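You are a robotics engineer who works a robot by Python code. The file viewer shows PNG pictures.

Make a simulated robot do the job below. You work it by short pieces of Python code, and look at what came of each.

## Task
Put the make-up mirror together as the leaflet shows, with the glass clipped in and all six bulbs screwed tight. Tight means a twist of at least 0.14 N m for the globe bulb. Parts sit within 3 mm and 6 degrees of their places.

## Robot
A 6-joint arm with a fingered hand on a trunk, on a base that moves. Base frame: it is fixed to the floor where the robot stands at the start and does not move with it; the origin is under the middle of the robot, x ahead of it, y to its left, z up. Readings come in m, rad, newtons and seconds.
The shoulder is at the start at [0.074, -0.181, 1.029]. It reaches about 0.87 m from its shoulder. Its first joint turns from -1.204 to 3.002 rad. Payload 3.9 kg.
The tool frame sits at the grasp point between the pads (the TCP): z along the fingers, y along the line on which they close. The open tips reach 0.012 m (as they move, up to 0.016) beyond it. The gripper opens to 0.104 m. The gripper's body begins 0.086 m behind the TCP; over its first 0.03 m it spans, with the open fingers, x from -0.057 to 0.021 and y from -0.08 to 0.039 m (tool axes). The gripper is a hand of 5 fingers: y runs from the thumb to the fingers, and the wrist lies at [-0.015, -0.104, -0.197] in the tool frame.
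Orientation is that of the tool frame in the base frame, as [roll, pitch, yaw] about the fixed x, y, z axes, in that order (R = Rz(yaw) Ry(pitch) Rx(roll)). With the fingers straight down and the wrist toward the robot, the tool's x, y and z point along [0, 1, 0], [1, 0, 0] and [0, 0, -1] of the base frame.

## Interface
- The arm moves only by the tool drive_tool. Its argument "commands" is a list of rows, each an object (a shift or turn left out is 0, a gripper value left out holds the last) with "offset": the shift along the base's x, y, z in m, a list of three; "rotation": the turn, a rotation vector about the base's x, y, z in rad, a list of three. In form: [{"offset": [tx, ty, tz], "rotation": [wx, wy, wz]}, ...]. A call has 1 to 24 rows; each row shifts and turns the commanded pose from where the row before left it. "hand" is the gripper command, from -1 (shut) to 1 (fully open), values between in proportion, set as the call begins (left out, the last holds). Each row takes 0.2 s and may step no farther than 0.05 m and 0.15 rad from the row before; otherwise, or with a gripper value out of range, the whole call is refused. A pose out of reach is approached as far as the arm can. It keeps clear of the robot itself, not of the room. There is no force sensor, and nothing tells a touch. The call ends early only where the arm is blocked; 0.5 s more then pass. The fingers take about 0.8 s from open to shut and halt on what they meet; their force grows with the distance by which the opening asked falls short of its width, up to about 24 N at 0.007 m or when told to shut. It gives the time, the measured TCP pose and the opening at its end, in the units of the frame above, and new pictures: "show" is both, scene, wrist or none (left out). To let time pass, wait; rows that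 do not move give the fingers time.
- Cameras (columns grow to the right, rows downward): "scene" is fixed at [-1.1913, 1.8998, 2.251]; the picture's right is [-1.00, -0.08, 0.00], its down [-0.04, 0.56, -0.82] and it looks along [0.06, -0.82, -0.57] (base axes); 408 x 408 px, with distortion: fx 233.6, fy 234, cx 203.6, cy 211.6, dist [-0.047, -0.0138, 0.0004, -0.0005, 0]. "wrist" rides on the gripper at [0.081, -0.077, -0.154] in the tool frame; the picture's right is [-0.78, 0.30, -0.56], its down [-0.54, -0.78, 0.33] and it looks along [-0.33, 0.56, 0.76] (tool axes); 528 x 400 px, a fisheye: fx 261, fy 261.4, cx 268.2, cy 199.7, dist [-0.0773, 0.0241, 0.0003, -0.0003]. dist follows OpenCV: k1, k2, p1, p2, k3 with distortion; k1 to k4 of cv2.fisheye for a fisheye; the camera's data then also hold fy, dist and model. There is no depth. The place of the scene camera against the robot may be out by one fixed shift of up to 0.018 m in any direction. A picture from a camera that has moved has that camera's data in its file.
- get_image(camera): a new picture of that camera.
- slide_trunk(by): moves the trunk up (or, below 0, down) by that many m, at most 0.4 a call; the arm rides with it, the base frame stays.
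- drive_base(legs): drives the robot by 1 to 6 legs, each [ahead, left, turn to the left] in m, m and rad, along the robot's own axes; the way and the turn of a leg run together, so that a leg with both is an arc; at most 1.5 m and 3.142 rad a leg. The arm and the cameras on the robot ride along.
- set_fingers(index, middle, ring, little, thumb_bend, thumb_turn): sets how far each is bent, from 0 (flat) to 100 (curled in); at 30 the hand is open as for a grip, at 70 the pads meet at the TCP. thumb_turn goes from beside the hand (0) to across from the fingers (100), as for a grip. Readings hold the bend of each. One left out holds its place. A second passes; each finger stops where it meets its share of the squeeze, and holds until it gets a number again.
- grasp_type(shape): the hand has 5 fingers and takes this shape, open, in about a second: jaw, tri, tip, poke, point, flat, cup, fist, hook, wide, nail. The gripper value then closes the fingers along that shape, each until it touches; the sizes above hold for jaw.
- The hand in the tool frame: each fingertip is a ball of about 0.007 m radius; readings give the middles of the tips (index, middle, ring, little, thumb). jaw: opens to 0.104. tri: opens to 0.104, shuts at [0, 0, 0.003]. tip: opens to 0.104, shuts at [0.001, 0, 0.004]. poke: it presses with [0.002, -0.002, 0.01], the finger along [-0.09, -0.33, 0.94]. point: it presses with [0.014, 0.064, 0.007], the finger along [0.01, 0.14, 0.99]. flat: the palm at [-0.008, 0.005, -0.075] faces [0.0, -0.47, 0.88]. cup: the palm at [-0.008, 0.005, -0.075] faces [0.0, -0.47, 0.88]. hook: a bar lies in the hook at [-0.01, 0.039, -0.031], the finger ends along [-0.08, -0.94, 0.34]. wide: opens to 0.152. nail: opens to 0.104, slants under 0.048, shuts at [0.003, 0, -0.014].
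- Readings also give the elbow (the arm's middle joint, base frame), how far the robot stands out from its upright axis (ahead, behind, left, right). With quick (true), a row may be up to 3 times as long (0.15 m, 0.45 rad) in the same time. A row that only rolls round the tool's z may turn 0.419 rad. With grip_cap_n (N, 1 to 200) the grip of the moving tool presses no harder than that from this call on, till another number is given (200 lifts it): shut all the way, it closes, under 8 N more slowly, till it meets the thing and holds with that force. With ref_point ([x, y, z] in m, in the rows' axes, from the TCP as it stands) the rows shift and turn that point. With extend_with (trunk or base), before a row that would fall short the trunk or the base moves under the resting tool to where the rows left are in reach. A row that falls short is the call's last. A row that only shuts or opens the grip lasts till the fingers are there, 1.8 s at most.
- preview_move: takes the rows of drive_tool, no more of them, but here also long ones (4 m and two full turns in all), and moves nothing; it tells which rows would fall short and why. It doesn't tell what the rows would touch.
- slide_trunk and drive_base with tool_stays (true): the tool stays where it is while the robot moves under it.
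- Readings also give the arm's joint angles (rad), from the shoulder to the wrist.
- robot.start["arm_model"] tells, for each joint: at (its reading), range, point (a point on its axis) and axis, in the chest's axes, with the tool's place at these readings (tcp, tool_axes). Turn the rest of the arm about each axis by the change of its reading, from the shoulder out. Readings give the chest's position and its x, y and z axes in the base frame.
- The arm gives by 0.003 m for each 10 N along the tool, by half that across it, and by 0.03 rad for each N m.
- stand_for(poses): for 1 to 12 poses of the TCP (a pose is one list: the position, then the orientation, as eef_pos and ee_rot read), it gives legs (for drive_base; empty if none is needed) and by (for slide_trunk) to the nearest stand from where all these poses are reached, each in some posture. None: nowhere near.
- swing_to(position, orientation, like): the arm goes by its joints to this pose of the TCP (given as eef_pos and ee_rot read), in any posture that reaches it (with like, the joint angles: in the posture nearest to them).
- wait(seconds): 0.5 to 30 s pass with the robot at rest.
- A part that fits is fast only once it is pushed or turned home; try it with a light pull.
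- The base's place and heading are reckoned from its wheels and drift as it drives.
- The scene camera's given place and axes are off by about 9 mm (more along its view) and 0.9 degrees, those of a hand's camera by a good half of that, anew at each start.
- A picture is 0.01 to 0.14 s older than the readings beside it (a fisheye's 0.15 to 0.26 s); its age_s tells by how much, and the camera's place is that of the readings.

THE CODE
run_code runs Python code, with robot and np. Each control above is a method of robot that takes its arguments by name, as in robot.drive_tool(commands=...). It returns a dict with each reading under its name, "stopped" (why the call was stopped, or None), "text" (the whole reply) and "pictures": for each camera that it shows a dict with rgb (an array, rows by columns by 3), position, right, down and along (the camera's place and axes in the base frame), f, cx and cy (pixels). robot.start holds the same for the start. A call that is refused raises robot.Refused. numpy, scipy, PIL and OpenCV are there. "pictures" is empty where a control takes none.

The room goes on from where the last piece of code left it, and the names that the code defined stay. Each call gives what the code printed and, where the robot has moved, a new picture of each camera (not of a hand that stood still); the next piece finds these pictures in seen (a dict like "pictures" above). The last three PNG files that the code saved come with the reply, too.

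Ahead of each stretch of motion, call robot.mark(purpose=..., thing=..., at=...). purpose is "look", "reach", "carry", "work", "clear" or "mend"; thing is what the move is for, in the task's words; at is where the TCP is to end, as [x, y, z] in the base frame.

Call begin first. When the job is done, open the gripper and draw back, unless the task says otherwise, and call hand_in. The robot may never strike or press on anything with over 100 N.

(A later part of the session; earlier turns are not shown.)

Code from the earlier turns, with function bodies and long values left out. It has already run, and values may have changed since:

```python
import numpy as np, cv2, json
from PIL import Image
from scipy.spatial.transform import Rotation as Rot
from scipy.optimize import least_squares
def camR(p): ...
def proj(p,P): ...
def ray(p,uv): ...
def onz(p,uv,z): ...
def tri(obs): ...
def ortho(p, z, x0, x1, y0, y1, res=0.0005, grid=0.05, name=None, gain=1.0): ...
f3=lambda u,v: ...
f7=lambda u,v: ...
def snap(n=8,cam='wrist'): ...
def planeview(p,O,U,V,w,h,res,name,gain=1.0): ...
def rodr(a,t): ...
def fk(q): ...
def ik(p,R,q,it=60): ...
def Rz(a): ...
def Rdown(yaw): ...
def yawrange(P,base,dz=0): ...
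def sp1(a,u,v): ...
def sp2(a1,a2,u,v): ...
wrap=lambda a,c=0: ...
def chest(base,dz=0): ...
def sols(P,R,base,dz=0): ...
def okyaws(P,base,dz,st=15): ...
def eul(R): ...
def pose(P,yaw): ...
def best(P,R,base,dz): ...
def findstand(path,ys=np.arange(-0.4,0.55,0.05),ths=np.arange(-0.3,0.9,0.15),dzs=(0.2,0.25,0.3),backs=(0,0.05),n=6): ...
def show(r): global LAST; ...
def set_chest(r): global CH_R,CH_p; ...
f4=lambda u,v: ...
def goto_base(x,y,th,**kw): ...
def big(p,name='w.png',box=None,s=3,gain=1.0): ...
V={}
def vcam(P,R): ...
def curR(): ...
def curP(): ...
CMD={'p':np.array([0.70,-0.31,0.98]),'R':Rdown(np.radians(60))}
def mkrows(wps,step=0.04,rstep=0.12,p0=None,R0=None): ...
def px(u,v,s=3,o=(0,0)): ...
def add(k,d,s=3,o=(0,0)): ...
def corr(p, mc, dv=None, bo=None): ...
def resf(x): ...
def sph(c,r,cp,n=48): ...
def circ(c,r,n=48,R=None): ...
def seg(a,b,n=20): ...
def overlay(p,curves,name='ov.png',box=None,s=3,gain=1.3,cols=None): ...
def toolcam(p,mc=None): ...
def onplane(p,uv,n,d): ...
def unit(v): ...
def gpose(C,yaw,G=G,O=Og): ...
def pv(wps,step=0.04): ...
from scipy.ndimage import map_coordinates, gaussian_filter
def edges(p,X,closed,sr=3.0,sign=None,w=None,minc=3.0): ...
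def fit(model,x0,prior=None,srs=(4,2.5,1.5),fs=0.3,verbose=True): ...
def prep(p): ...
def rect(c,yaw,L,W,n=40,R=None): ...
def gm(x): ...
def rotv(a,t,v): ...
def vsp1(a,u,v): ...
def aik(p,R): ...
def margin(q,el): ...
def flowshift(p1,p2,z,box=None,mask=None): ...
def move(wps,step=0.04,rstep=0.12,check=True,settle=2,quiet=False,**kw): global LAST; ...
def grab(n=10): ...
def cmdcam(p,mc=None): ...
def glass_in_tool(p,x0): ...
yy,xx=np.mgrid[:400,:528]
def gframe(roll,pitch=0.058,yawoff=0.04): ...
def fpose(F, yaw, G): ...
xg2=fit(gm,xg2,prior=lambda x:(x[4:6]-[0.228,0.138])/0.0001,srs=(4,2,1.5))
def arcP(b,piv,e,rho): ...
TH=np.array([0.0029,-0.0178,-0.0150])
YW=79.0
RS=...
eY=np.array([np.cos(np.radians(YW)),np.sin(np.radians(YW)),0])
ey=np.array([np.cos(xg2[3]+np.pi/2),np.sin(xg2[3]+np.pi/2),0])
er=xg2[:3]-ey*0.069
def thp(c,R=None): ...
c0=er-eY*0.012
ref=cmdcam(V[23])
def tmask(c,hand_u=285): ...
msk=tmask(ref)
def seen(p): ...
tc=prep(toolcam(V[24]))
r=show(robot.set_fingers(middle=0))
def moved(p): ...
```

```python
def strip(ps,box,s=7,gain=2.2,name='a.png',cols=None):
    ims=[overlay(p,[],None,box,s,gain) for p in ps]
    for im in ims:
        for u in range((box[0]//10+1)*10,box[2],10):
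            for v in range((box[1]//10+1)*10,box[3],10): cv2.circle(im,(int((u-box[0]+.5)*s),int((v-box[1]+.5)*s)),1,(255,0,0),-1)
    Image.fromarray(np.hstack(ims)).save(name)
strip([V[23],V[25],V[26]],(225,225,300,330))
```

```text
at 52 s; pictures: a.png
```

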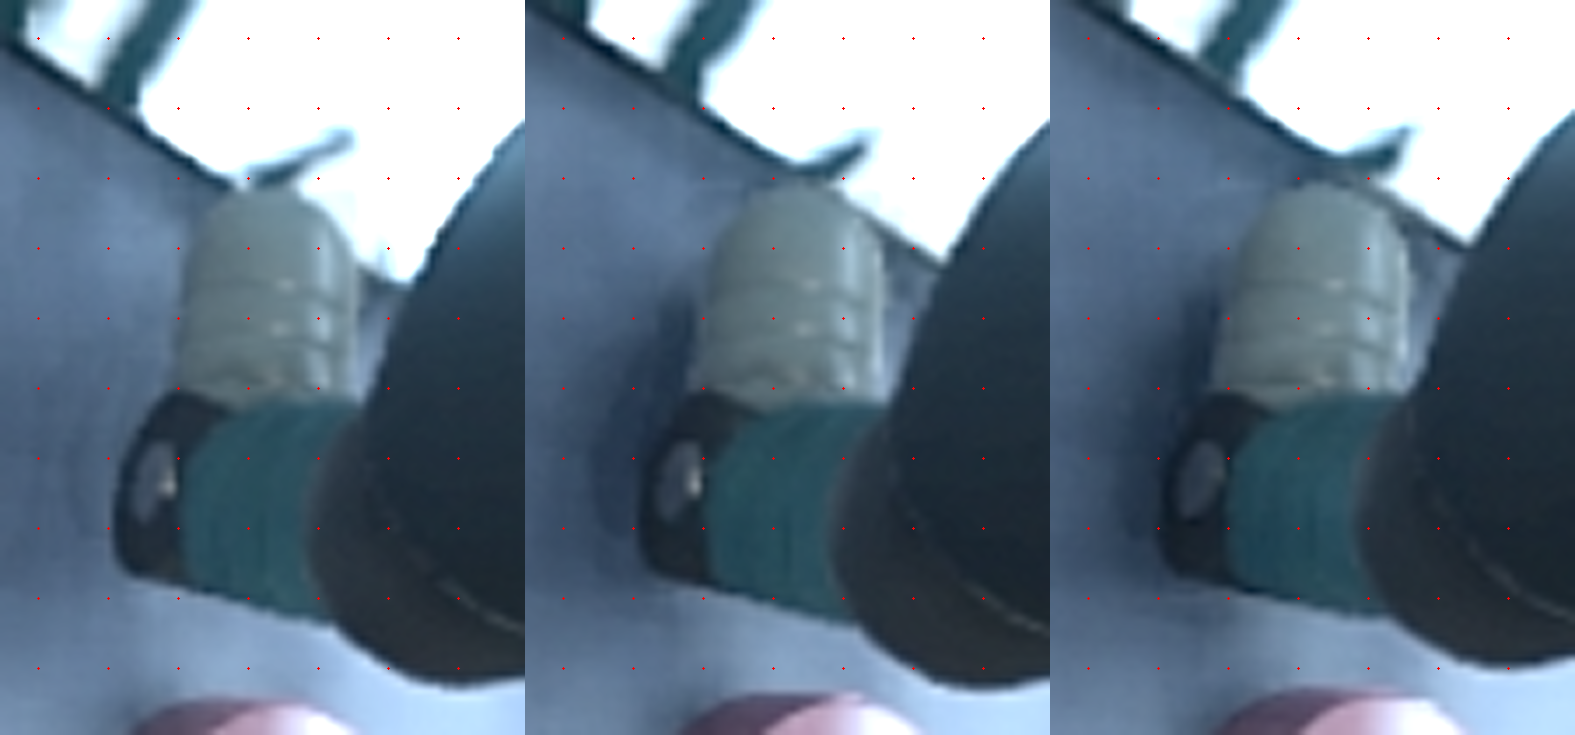

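```python
robot.mark(purpose='work',thing='glass',at=[0.70,0.325,0.915])
c1=c0-[0,0,0.0095]
move([(thp(c1),RS),(thp(c1+eY*0.017),RS,0.004)]); print(np.array(LAST['fingertips'])[[4]]); V[27]=grab(); moved(V[27])
strip([V[23],V[26],V[27]],(225,225,300,330))
ortho(cmdcam(V[27]),0.7895,0.52,0.86,0.08,0.38,res=0.0003,grid=0.02,name='o.png',gain=1.7)
```

```text
t 53.5 pos [0.6798 0.1917 0.7774] err [-0.2 -3.4  1.7] rot [-3.3  0.7 -0.6] gap 0.1016 q [ 0.42  0.04  1.19  0.58 -1.18 -0.98]
[[ 0.0016 -0.0202 -0.015 ]]
cmd [ 3.24 16.69 -9.5 ] seen cam [ 4.07 16.2  -8.2  -3.32  2.25  2.88] thumb [ 3.63 15.98 -8.54]
at 54 s; pictures: scene, wrist, a.png, o.png
```

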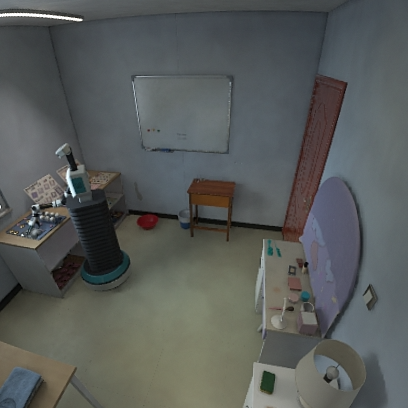

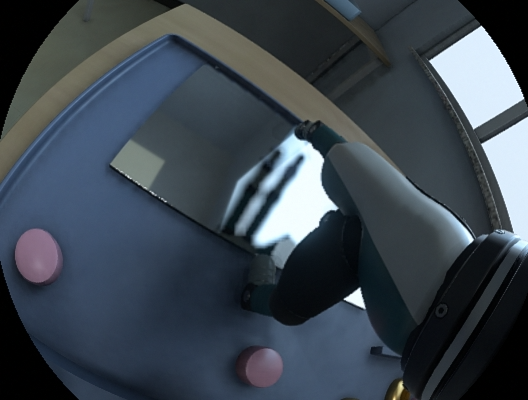

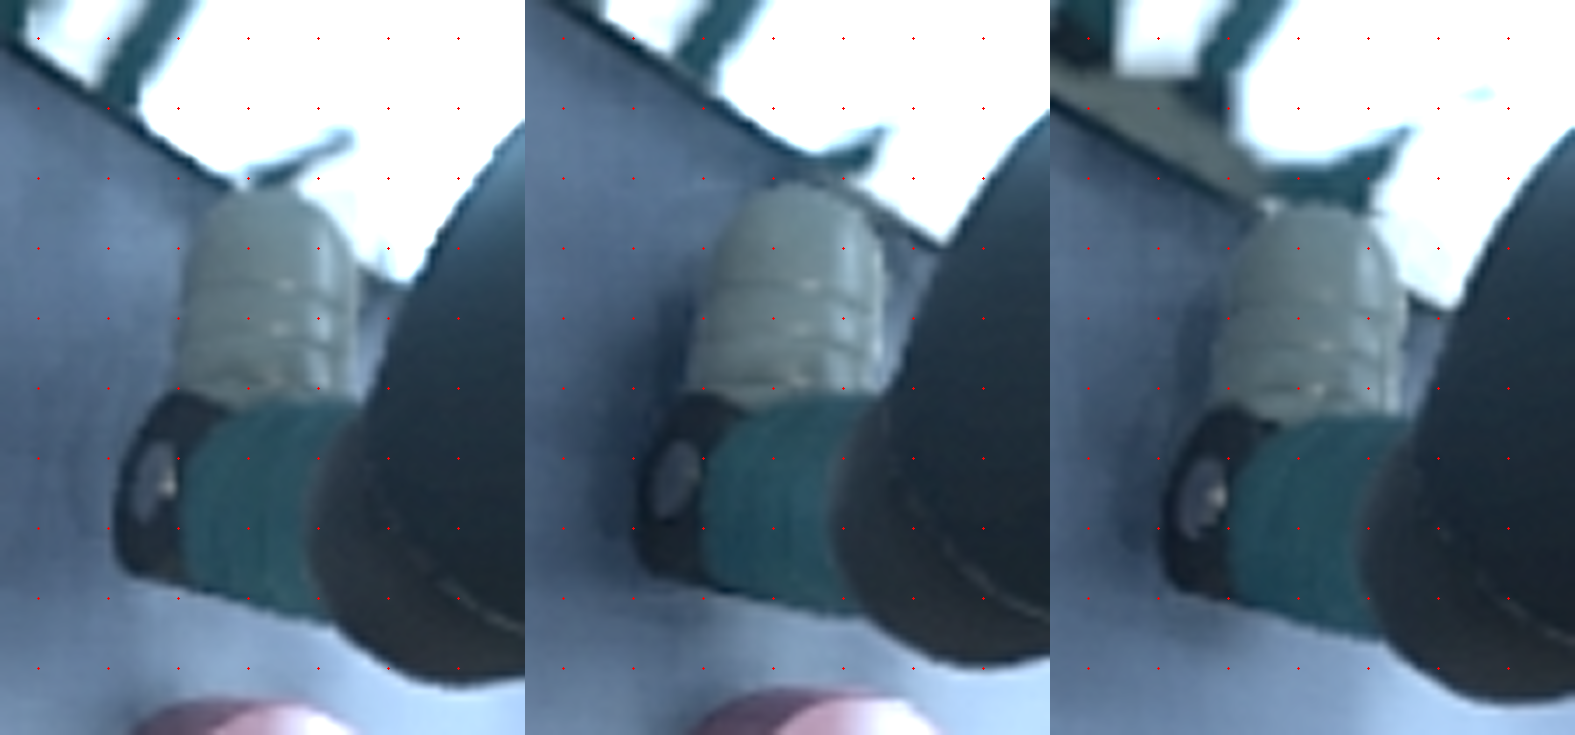

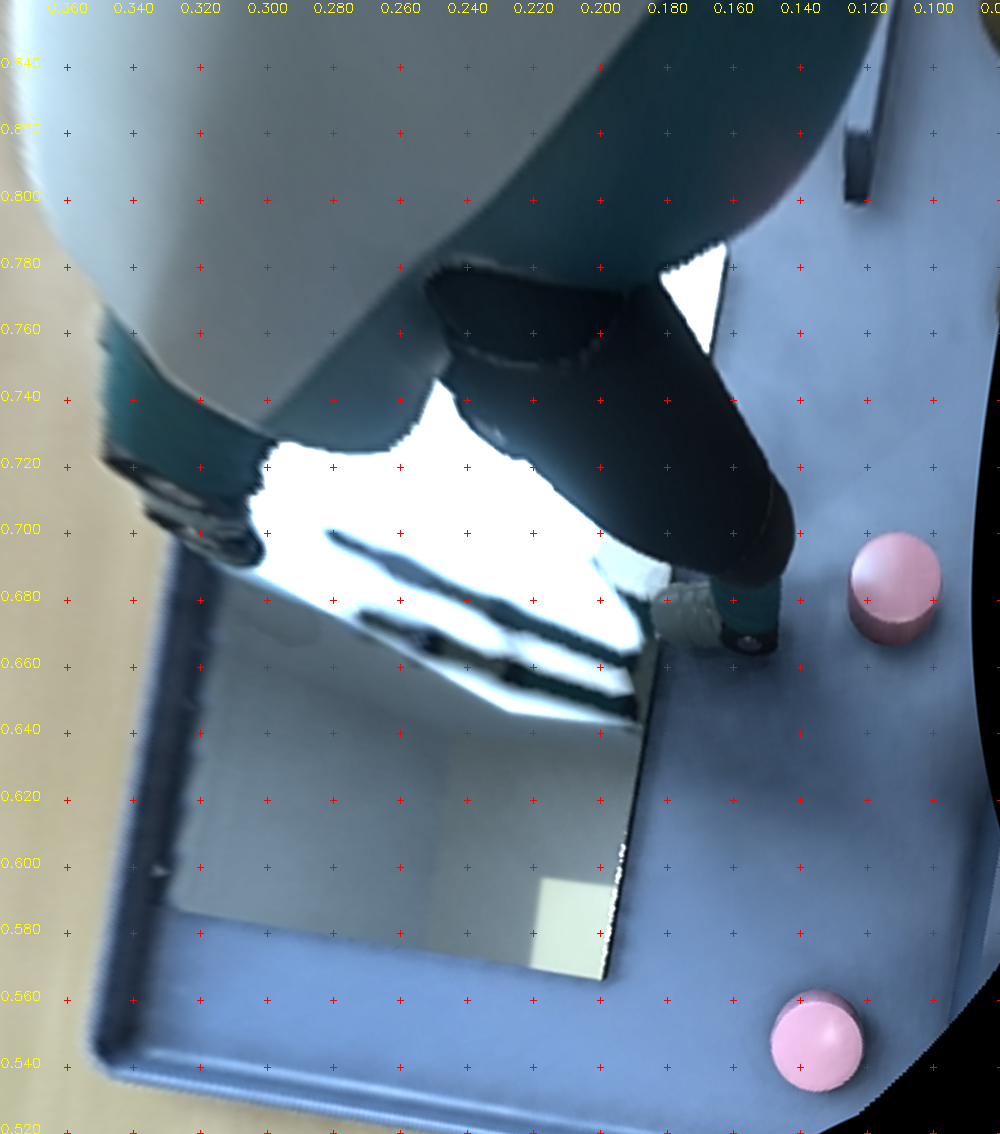

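```python
e2=np.array([np.cos(np.radians(80.7)),np.sin(np.radians(80.7)),0])
c2=c1+eY*0.017+e2*0.004
move([(thp(c2),RS,0.002)]); print(np.array(LAST['fingertips'])[[4]]); V[28]=grab(); moved(V[28])
move([(thp(c2+[0,0,0.010]),RS,0.002)]); print(np.array(LAST['fingertips'])[[4]]); V[29]=grab(); moved(V[29])
strip([V[27],V[28],V[29]],(225,225,300,330))
ortho(cmdcam(V[29]),0.7895,0.52,0.86,0.08,0.38,res=0.0003,grid=0.02,name='o.png',gain=1.7)
```

```text
t 54.4 pos [0.6796 0.1958 0.777 ] err [-1.  -3.3  1.3] rot [-4.5 -0.1  0.4] gap 0.1037 q [ 0.42  0.03  1.18  0.58 -1.18 -0.98]
[[ 0.0023 -0.0223 -0.0151]]
cmd [ 3.89 20.64 -9.5 ] seen cam [ 4.24 18.63 -7.77 -5.12  2.08  2.36] thumb [ 3.85 18.14 -8.18]
t 55.9 pos [0.6787 0.198  0.7874] err [-1.9 -1.1  1.7] rot [-1.6 -0.7  1.4] gap 0.1001 q [ 0.42  0.03  1.22  0.57 -1.2  -0.96]
[[ 0.0021 -0.0183 -0.0147]]
cmd [ 3.89 20.64  0.5 ] seen cam [ 3.03 19.65  2.16 -5.93 -2.03  2.91] thumb [ 3.16 19.1   2.04]
at 56 s; pictures: scene, wrist, a.png, o.png
```

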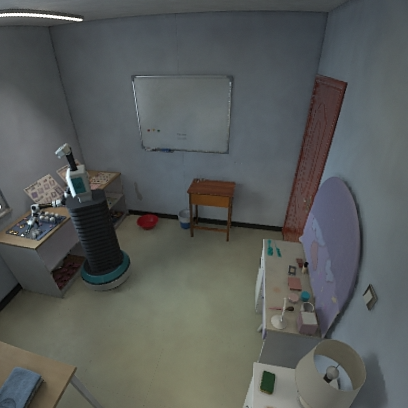

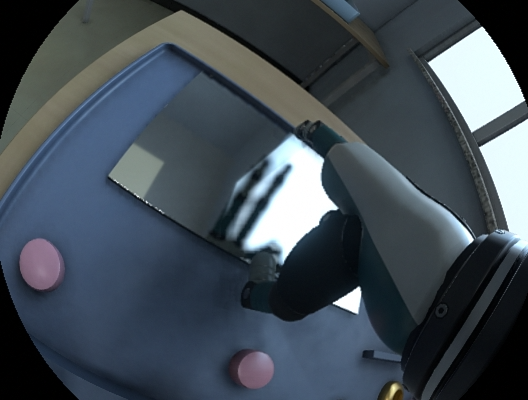

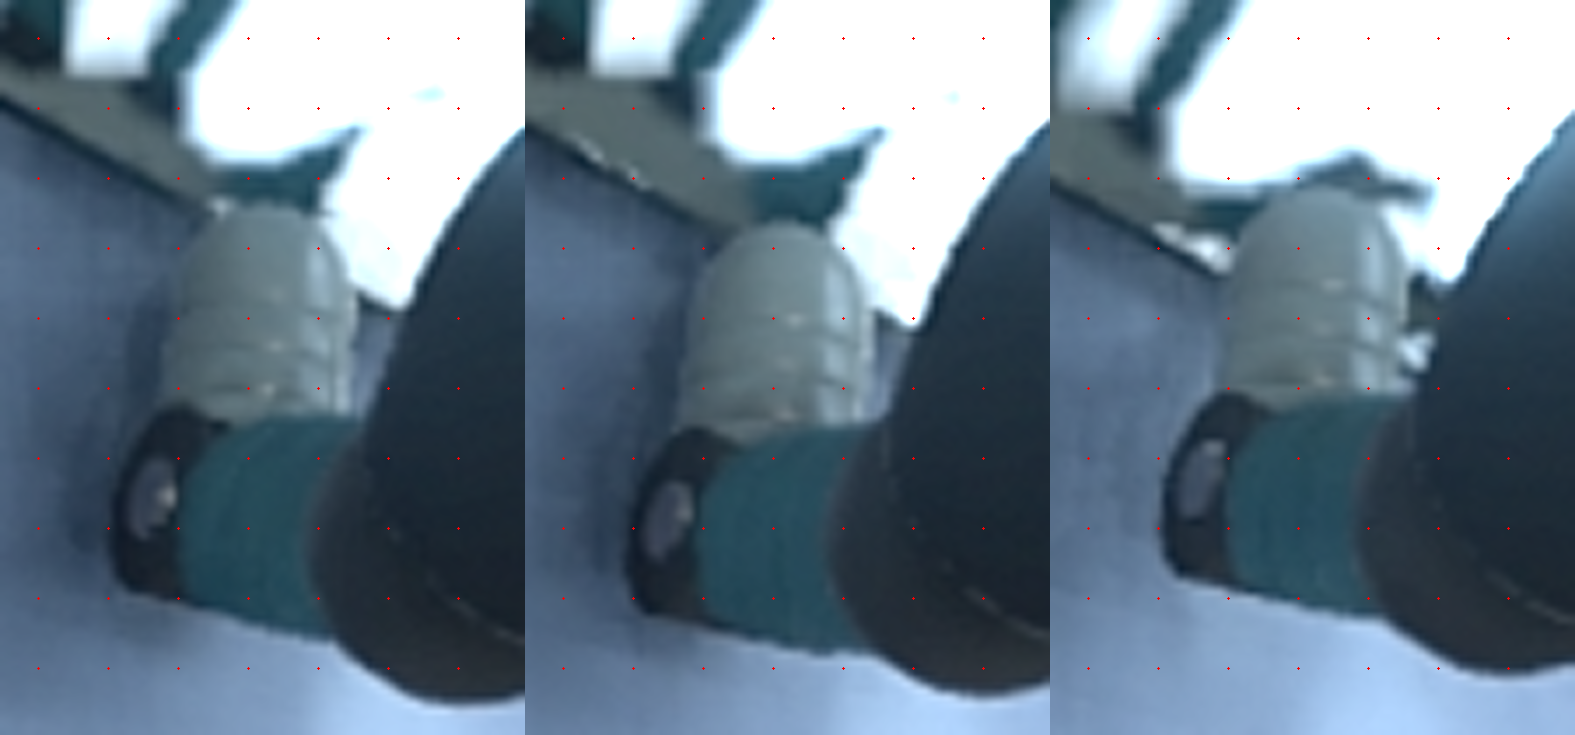

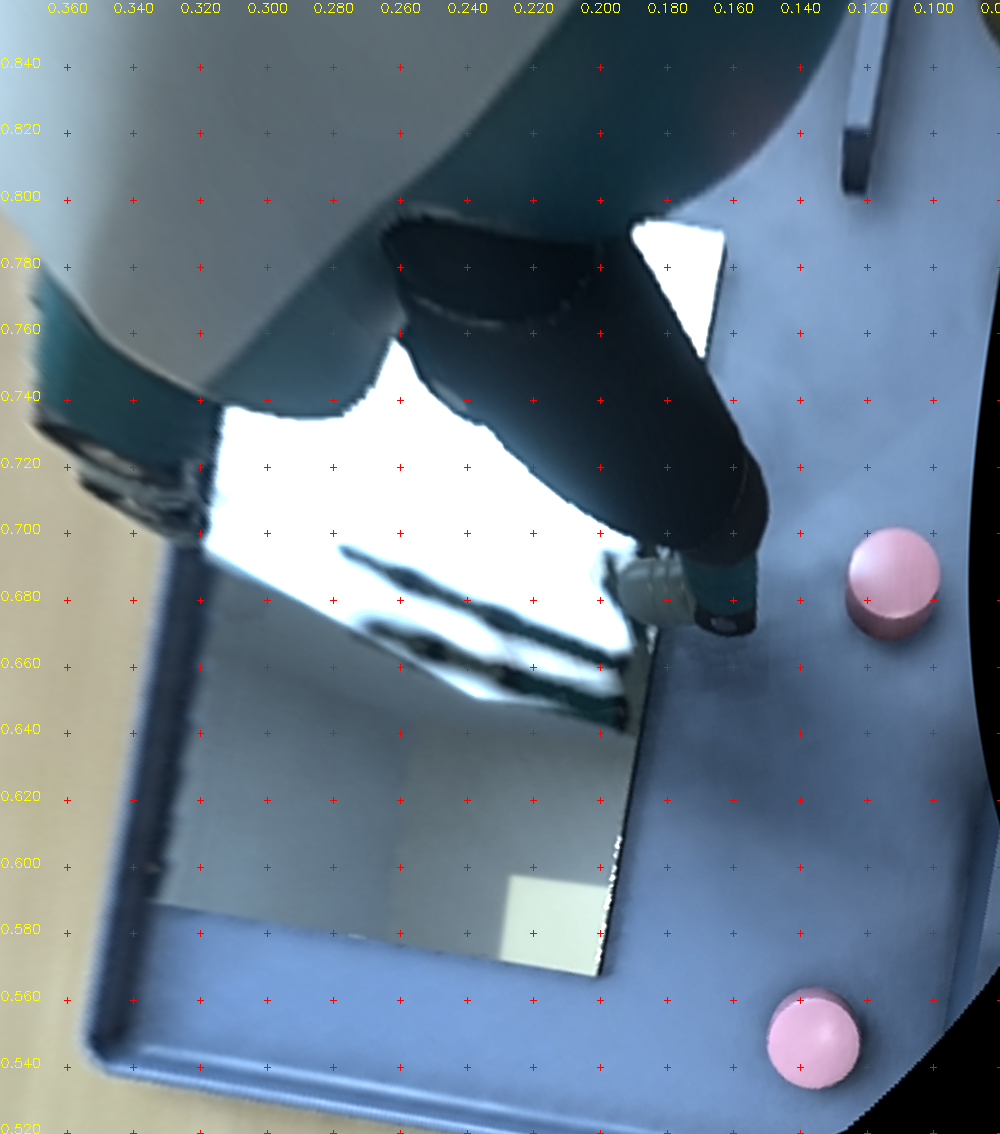

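```python
print(LAST['shape'])
tc=prep(toolcam(V[28])); dn=RS.T@np.array([0,0,-1.])
def thumbfit(p,x0):
    tc=prep(toolcam(p))
    def m(x):
        X=sph(x[:3],x[3],tc['position'],72); uv=proj(tc,X); d=uv-uv.mean(0); return [(tc,X,True,dict(use=d[:,1]<1,minc=3))]
    return fit(m,np.r_[x0,0.0075],prior=lambda x:(x[:1]-0.0025)/0.0001,srs=(3,1.5))
for k in (23,26,27,28,29): print(k,thumbfit(V[k],V[k]['tips'][4]))
th=thumbfit(V[28],V[28]['tips'][4])
E=[px(u-525,v,7,(225,225)) for u,v in[(525,122),(700,228),(880,308),(915,325)]]
for h in (0.003,0.005,0.007):
    X=onplane(tc,E,dn,th[:3]@dn+h); print(h,((X-th[:3])@RS.T@e2*1000).round(1))
big(V[8],'a.png',(205,330,255,370),20,2.0); big(V[22],'b.png',(250,185,310,240),18,2.0)
```

```text
fingers
fit n 30 med px 0.152 inl 0.93
23 [ 0.0025 -0.0179 -0.0166  0.0077]
fit n 28 med px 0.095 inl 1.0
26 [ 0.0025 -0.0178 -0.0171  0.0076]
fit n 27 med px 0.084 inl 1.0
27 [ 0.0025 -0.0194 -0.0168  0.0075]
fit n 38 med px 0.125 inl 0.89
28 [ 0.0025 -0.0216 -0.0167  0.0076]
fit n 30 med px 0.096 inl 0.87
29 [ 0.0025 -0.018  -0.0167  0.0078]
fit n 38 med px 0.125 inl 0.89
0.003 [5.7 4.9 6.1 6.2]
0.005 [6.6 5.8 7.  7.1]
0.007 [7.6 6.7 8.  8. ]
at 56 s; pictures: a.png, b.png
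```

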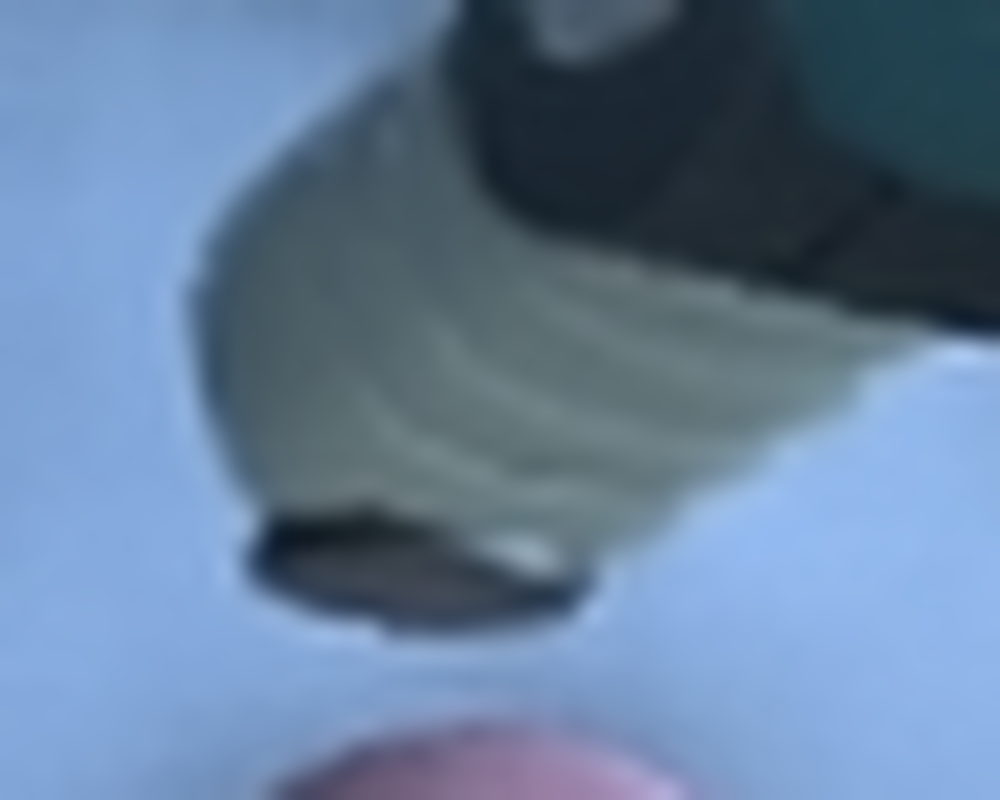

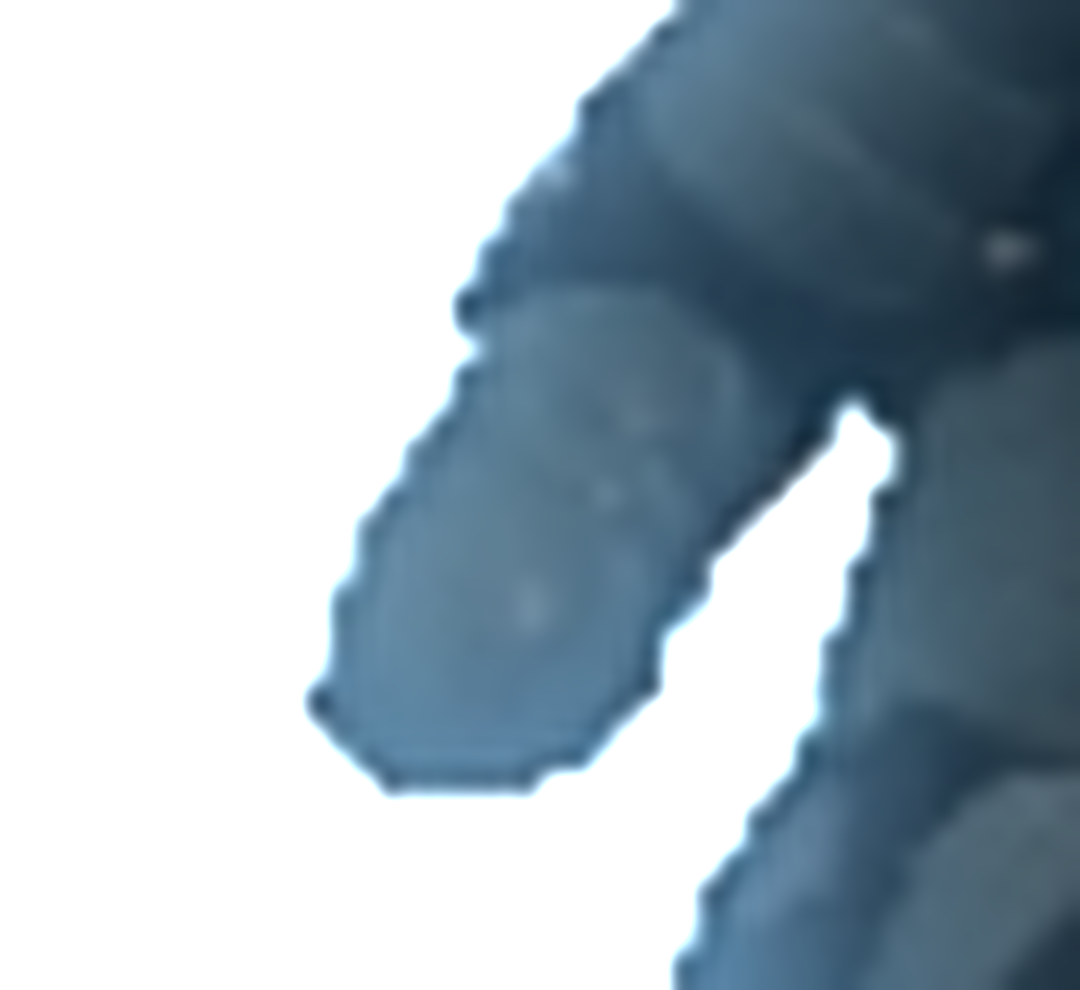

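```python
robot.mark(purpose='mend',thing='glass',at=list(map(float,thp(c2))))
RS=Rdown(np.radians(80.7))@Rot.from_rotvec([-0.24,0,0]).as_matrix(); print(RS@[0,1,0])
edge=np.array([0.675,0.1815,0.7875])
cs0=edge-e2*0.014; cs0[2]=0.7985
move([(CMD['p']+[0,0,0.018]-e2*0.004,None,0.012),(thp(cs0+[0,0,0.03]),RS,0.015)],settle=0)
r=show(robot.grasp_type(shape='nail'))
r=move([(thp(cs0+[0,0,0.025]),RS,0.005)],hand=-0.47,settle=3); print(np.array(r['fingertips']),r['shape'])
TH=np.array(r['fingertips'][4])
move([(thp(cs0),RS,0.007)]); print(np.array(LAST['fingertips'])[[0,4]])
V[30]=grab(); ref=cmdcam(V[30]); msk=tmask(ref); print(thumbfit(V[30],TH)); print(curP()+np.array(LAST['fingertips'])@curR().T)
big(V[30],'a.png',(200,150,340,340),7,2.0)
```

```text
[0.157  0.9586 0.2377]
t 57.2 pos [0.6789 0.1872 0.8198] err [-0.1 -0.6  1.6] rot [-4.7 -1.3 -3.3] gap 0.1001 q [ 0.32  0.14  1.4   0.85 -1.18 -1.  ]
t 58.1 stopped None pos [0.679  0.1874 0.8198] rot [2.906 0.002 2.974] gap 0.0999 q [ 0.32  0.14  0.    1.4   0.85 -1.18 -1.  ] bend [33.0, 93.0, 95.0, 96.0, 30.0, 97.0]
t 59.5 pos [0.6782 0.187  0.8155] err [-0.8 -0.8  2.3] rot [-4.7 -1.3 -3.3] gap 0.0347 q [ 0.32  0.14  1.38  0.86 -1.17 -1.02]
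[[ 0.0027  0.0209 -0.0132]
 [-0.0091 -0.0046 -0.0472]
 [-0.0245 -0.0068 -0.0547]
 [-0.0373 -0.0086 -0.0618]
 [ 0.0014 -0.0265 -0.0151]] nail
t 60.9 pos [0.679  0.1963 0.7911] err [ 0.1 -0.1  1. ] rot [-2.7 -1.6 -3.3] gap 0.0271 q [ 0.35  0.12  1.27  0.86 -1.12 -1.08]
[[ 0.0027  0.0209 -0.0132]
 [ 0.0016 -0.0215 -0.0156]]
fit n 16 med px 0.252 inl 0.94
[ 0.0025 -0.0269 -0.019   0.008 ]
[[0.6791 0.2137 0.8088]
 [0.6853 0.1794 0.8359]
 [0.6999 0.1731 0.8427]
 [0.7105 0.1683 0.849 ]
 [0.6734 0.1723 0.8012]]
at 61 s; pictures: scene, wrist, a.png
```

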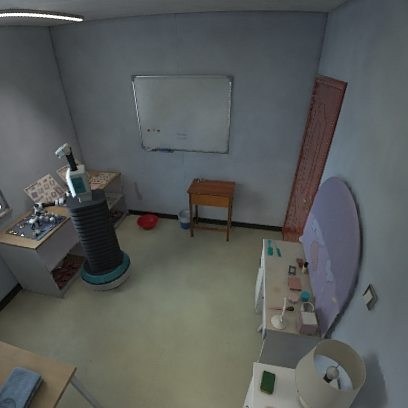

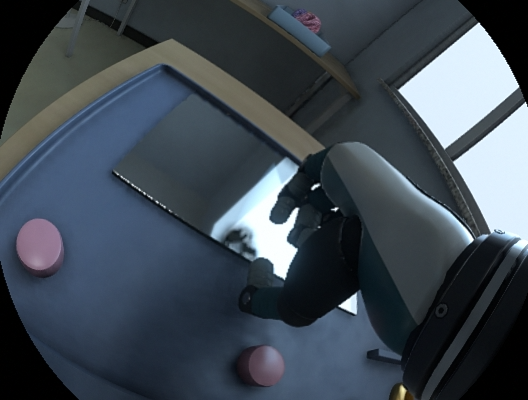

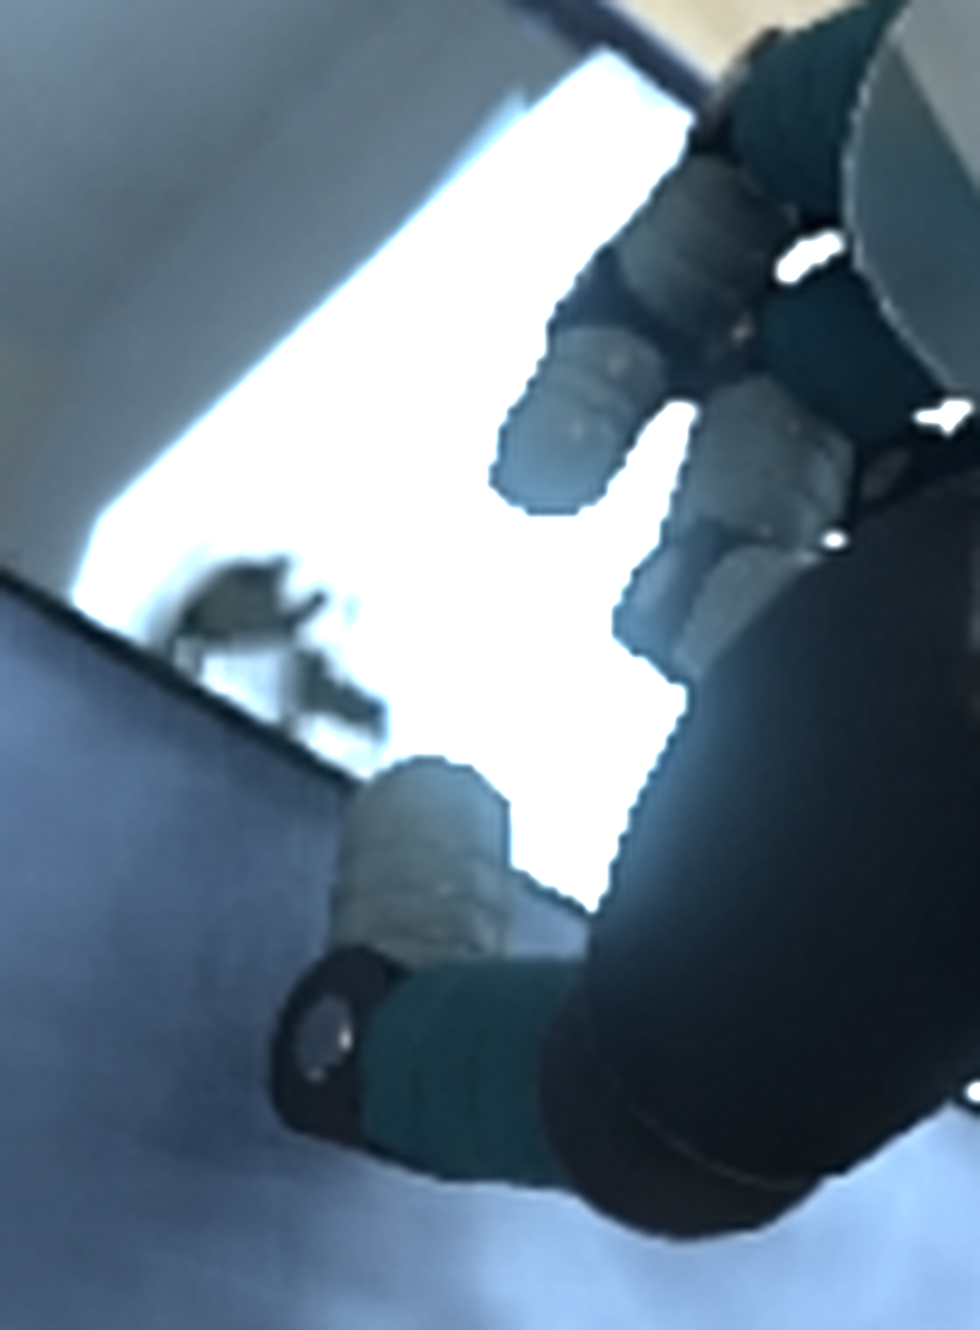

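```python
TH=np.array([0.0016,-0.0215,-0.0156])
def pshift(p1,p2,box):
    g1=gaussian_filter(p1['rgb'].mean(2),0.7); g2=gaussian_filter(p2['rgb'].mean(2),0.7)
    v,u=np.mgrid[box[1]:box[3],box[0]:box[2]]; I=g1[v,u].ravel(); v=v.ravel();u=u.ravel()
    f=lambda x:map_coordinates(g2,[v+x[1],u+x[0]],order=3)*(1+x[2])+x[3]-I
    return least_squares(f,[0.01,0.01,0,0],loss='soft_l1',f_scale=2).x[:2].round(2)
cs1=edge-e2*0.013
for i,z in enumerate((0.7965,0.794,0.7915)):
    cs1[2]=z; move([(thp(cs1),RS,0.003)]); V[31+i]=grab(); moved(V[31+i]); print('   thumb px shift',pshift(V[30],V[31+i],(243,282,272,305)),LAST['fingertips'][4])
```

```text
t 62.0 pos [0.6788 0.1927 0.7875] err [0.3 0.  1. ] rot [-4.5 -0.3 -5.3] gap 0.0271 q [ 0.34  0.13  1.26  0.87 -1.11 -1.1 ]
cmd [-0.41 -3.72 -3.67] seen cam [-0.97 -4.7  -5.18 -0.15  0.95  0.7 ] thumb [-1.13 -4.66 -5.27]
   thumb px shift [ 0.06 -0.01] [0.0016, -0.0215, -0.0156]
t 62.7 pos [0.6788 0.1915 0.784 ] err [ 0.3 -1.2  0. ] rot [-2.7 -1.6 -3.3] gap 0.0271 q [ 0.35  0.12  1.26  0.88 -1.11 -1.1 ]
cmd [-0.41 -3.72 -6.17] seen cam [-0.87 -4.01 -6.98  0.08  0.32  1.45] thumb [-1.01 -3.88 -7.  ]
   thumb px shift [ 0.04 -0.  ] [0.0016, -0.0215, -0.0156]
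t 63.9 pos [0.6783 0.1911 0.7838] err [-0.2 -1.6  2.3] rot [-6.6 -0.9 -5.3] gap 0.0271 q [ 0.35  0.12  1.25  0.87 -1.1  -1.1 ]
cmd [-0.41 -3.72 -8.67] seen cam [-0.63 -4.3  -8.35 -1.13  0.78  0.78] thumb [-0.78 -4.37 -8.49]
   thumb px shift [0.08 0.02] [0.0016, -0.0215, -0.0156]
at 64 s; pictures: scene, wrist
```

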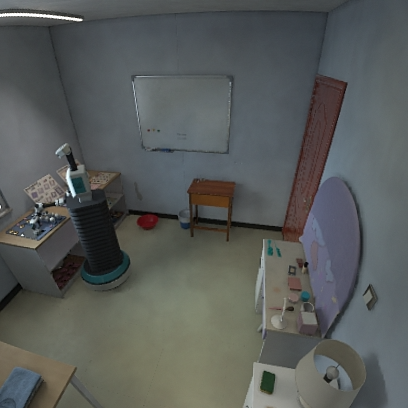

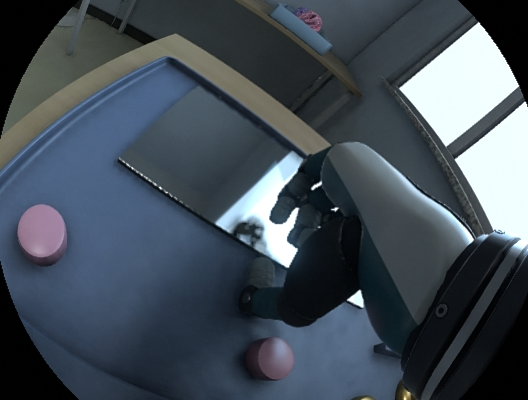

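```python
robot.mark(purpose='work',thing='glass',at=[0.70,0.325,0.915])
cs1[2]=0.7905; cs2=cs1+e2*0.013
move([(thp(cs1),RS),(thp(cs2),RS,0.003)]); V[34]=grab(); moved(V[34]); print('   thumb px shift',pshift(V[30],V[34],(243,282,272,305)),LAST['fingertips'][4])
strip([V[30],V[33],V[34]],(225,225,300,330))
def glass_rel(p,x0=None):
    c=cmdcam(p)
    def m(x):
        R=Rz(np.radians(-9.3)+x[3])@rodr(np.array([1.,0,0]),-x[4]); return [(c,X,False,dict(minc=8)) for X in rect(x[:3]-R@np.array([0,0.069,0]),0,0.228,0.138,R=R)]
    x=fit(m,x0 if x0 is not None else [0.70,0.316,0.789,0,0],srs=(5,3,1.5)); print('pivot mid',x[:3],'yaw',round(-9.3+np.degrees(x[3]),2),'beta',round(np.degrees(x[4]),2)); return x,c,[X for _,X,_,_ in m(x)]
for k in (33,34): xr,c,cv=glass_rel(V[k])
overlay(c,cv,'b.png',box=(90,50,400,340),s=4)
```

```text
t 65.7 pos [0.6803 0.2027 0.782 ] err [-0.3 -2.8  1.5] rot [-9.9 -2.4 -3.3] gap 0.0275 q [ 0.38  0.1   1.21  0.85 -1.09 -1.11]
cmd [ 1.69  9.11 -9.67] seen cam [ 0.72  4.98 -8.72 -6.58 -0.31  1.86] thumb [ 0.62  4.36 -9.16]
   thumb px shift [-0.27  0.25] [0.0016, -0.0215, -0.0156]
fit n 56 med px 0.142 inl 0.86
pivot mid [0.7016 0.319  0.7889] yaw -9.44 beta -0.64
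fit n 50 med px 0.158 inl 0.8
pivot mid [0.7016 0.3208 0.7871] yaw -9.76 beta 0.16
at 66 s; pictures: scene, wrist, a.png, b.png
```

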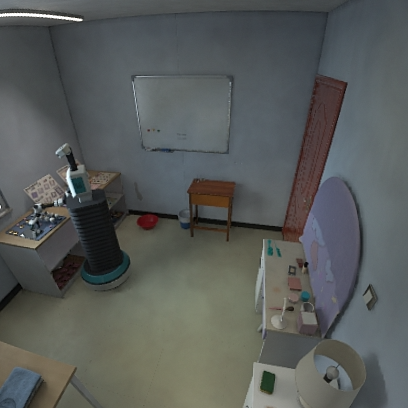

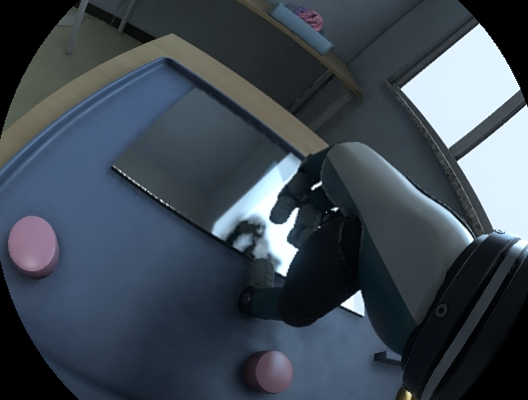

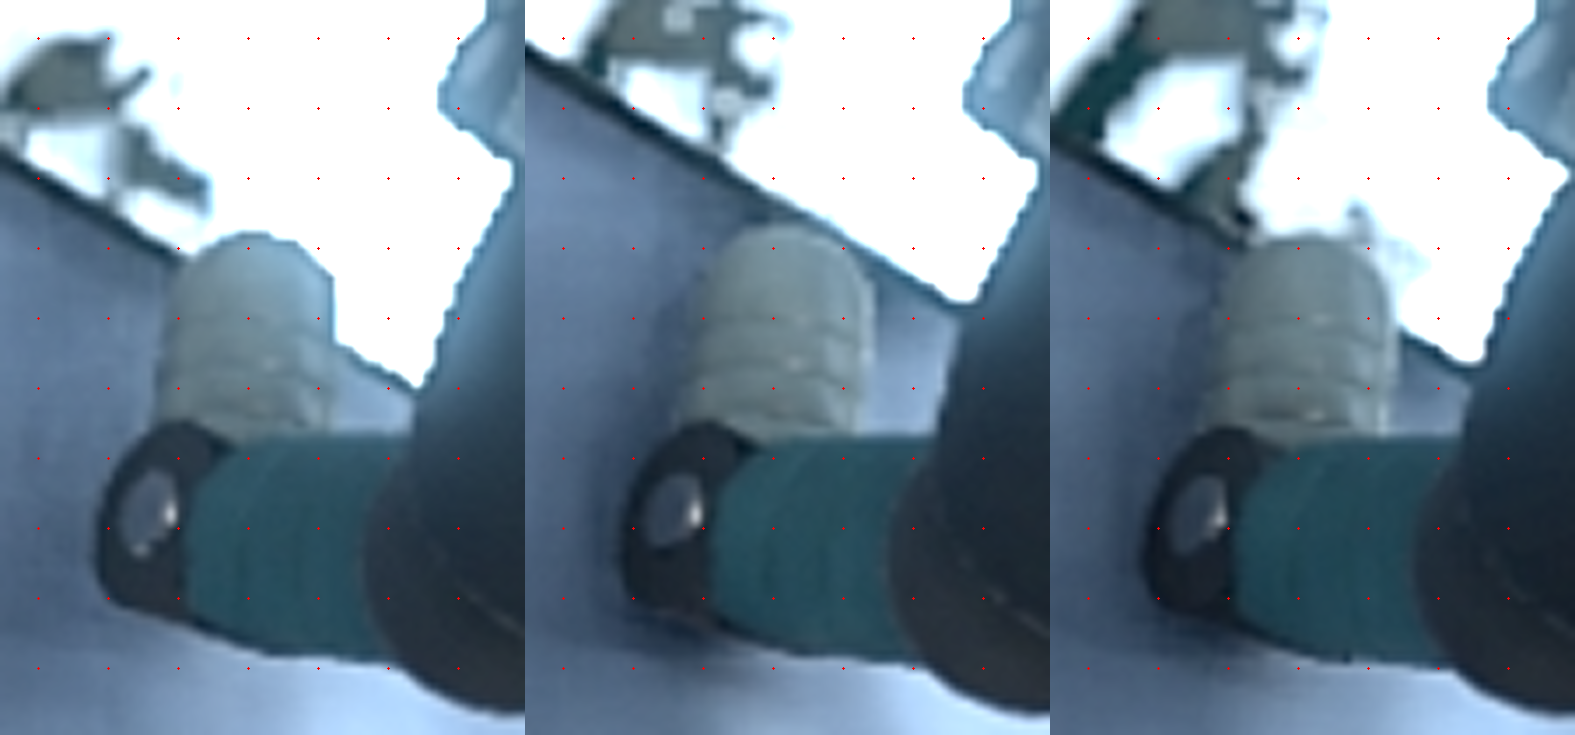

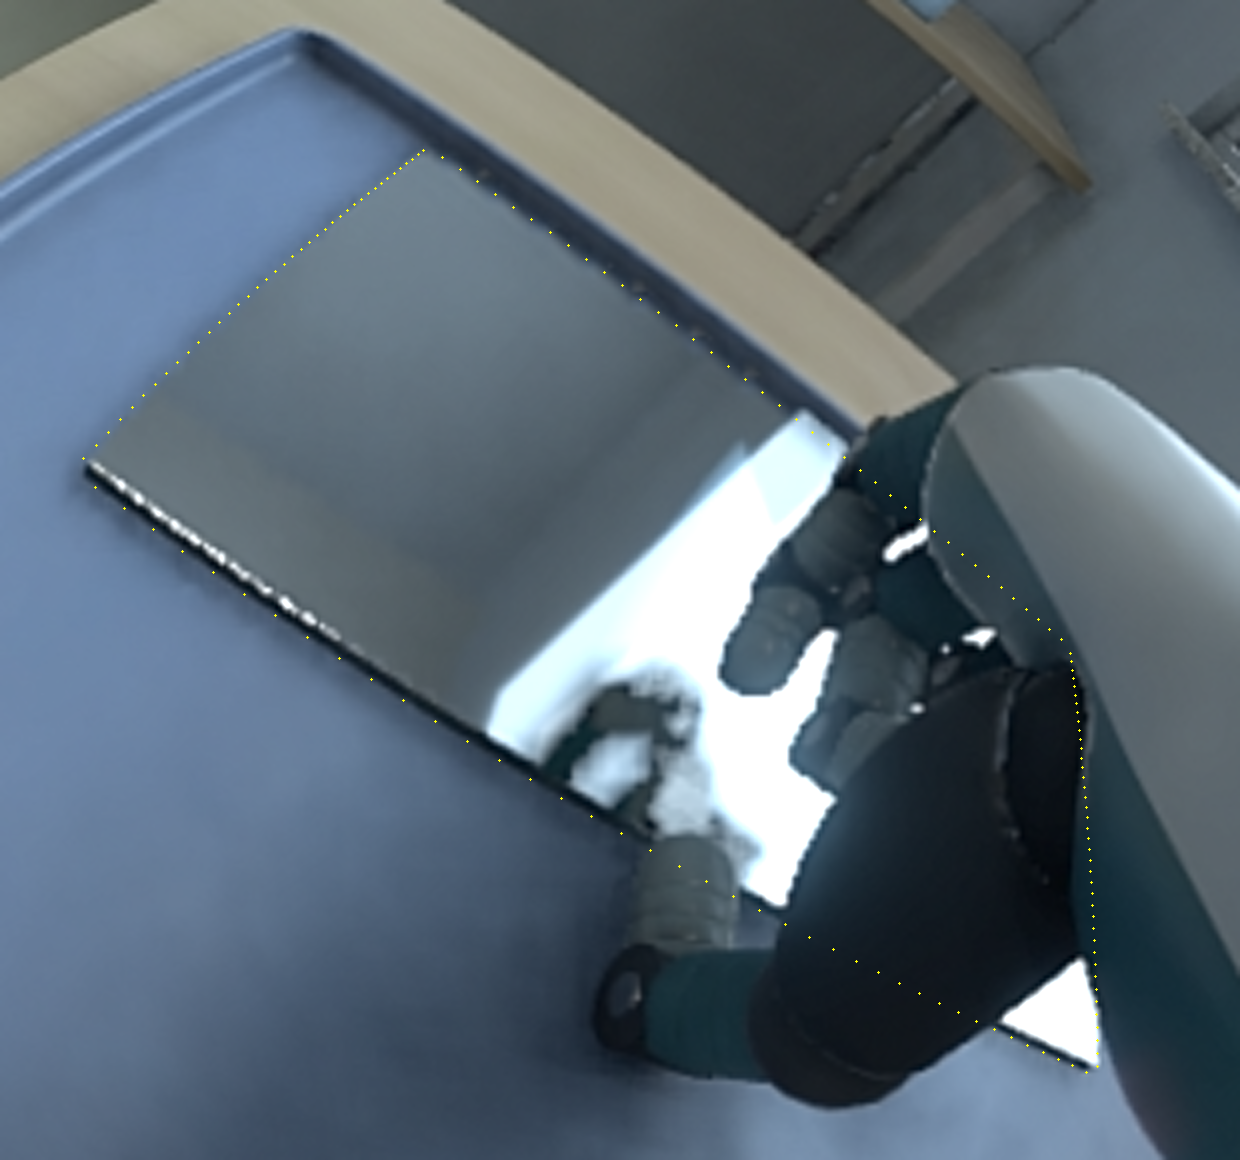

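```python
move([(thp(cs2+[0,0,0.009]),RS,0.003)]); V[35]=grab(); moved(V[35]); print('   thumb px shift',pshift(V[30],V[35],(243,282,272,305)),LAST['fingertips'][4])
strip([V[33],V[34],V[35]],(225,225,300,330))
xr,c,cv=glass_rel(V[35],xr)
overlay(c,cv,'b.png',box=(90,50,400,340),s=4)
```

```text
t 67.0 pos [0.6801 0.2048 0.791 ] err [-0.5 -0.7  1.5] rot [-3.4  0.6 -2.3] gap 0.0267 q [ 0.37  0.1   1.24  0.84 -1.11 -1.09]
cmd [ 1.69  9.11 -0.67] seen cam [ 0.82  7.02 -0.69 -2.43 -0.92  2.15] thumb [ 0.77  6.91 -0.79]
   thumb px shift [ 0.03 -1.14] [0.0016, -0.0215, -0.0156]
fit n 67 med px 0.155 inl 0.93
pivot mid [0.7019 0.3206 0.7867] yaw -9.58 beta 1.03
at 67 s; pictures: scene, wrist, a.png, b.png
```

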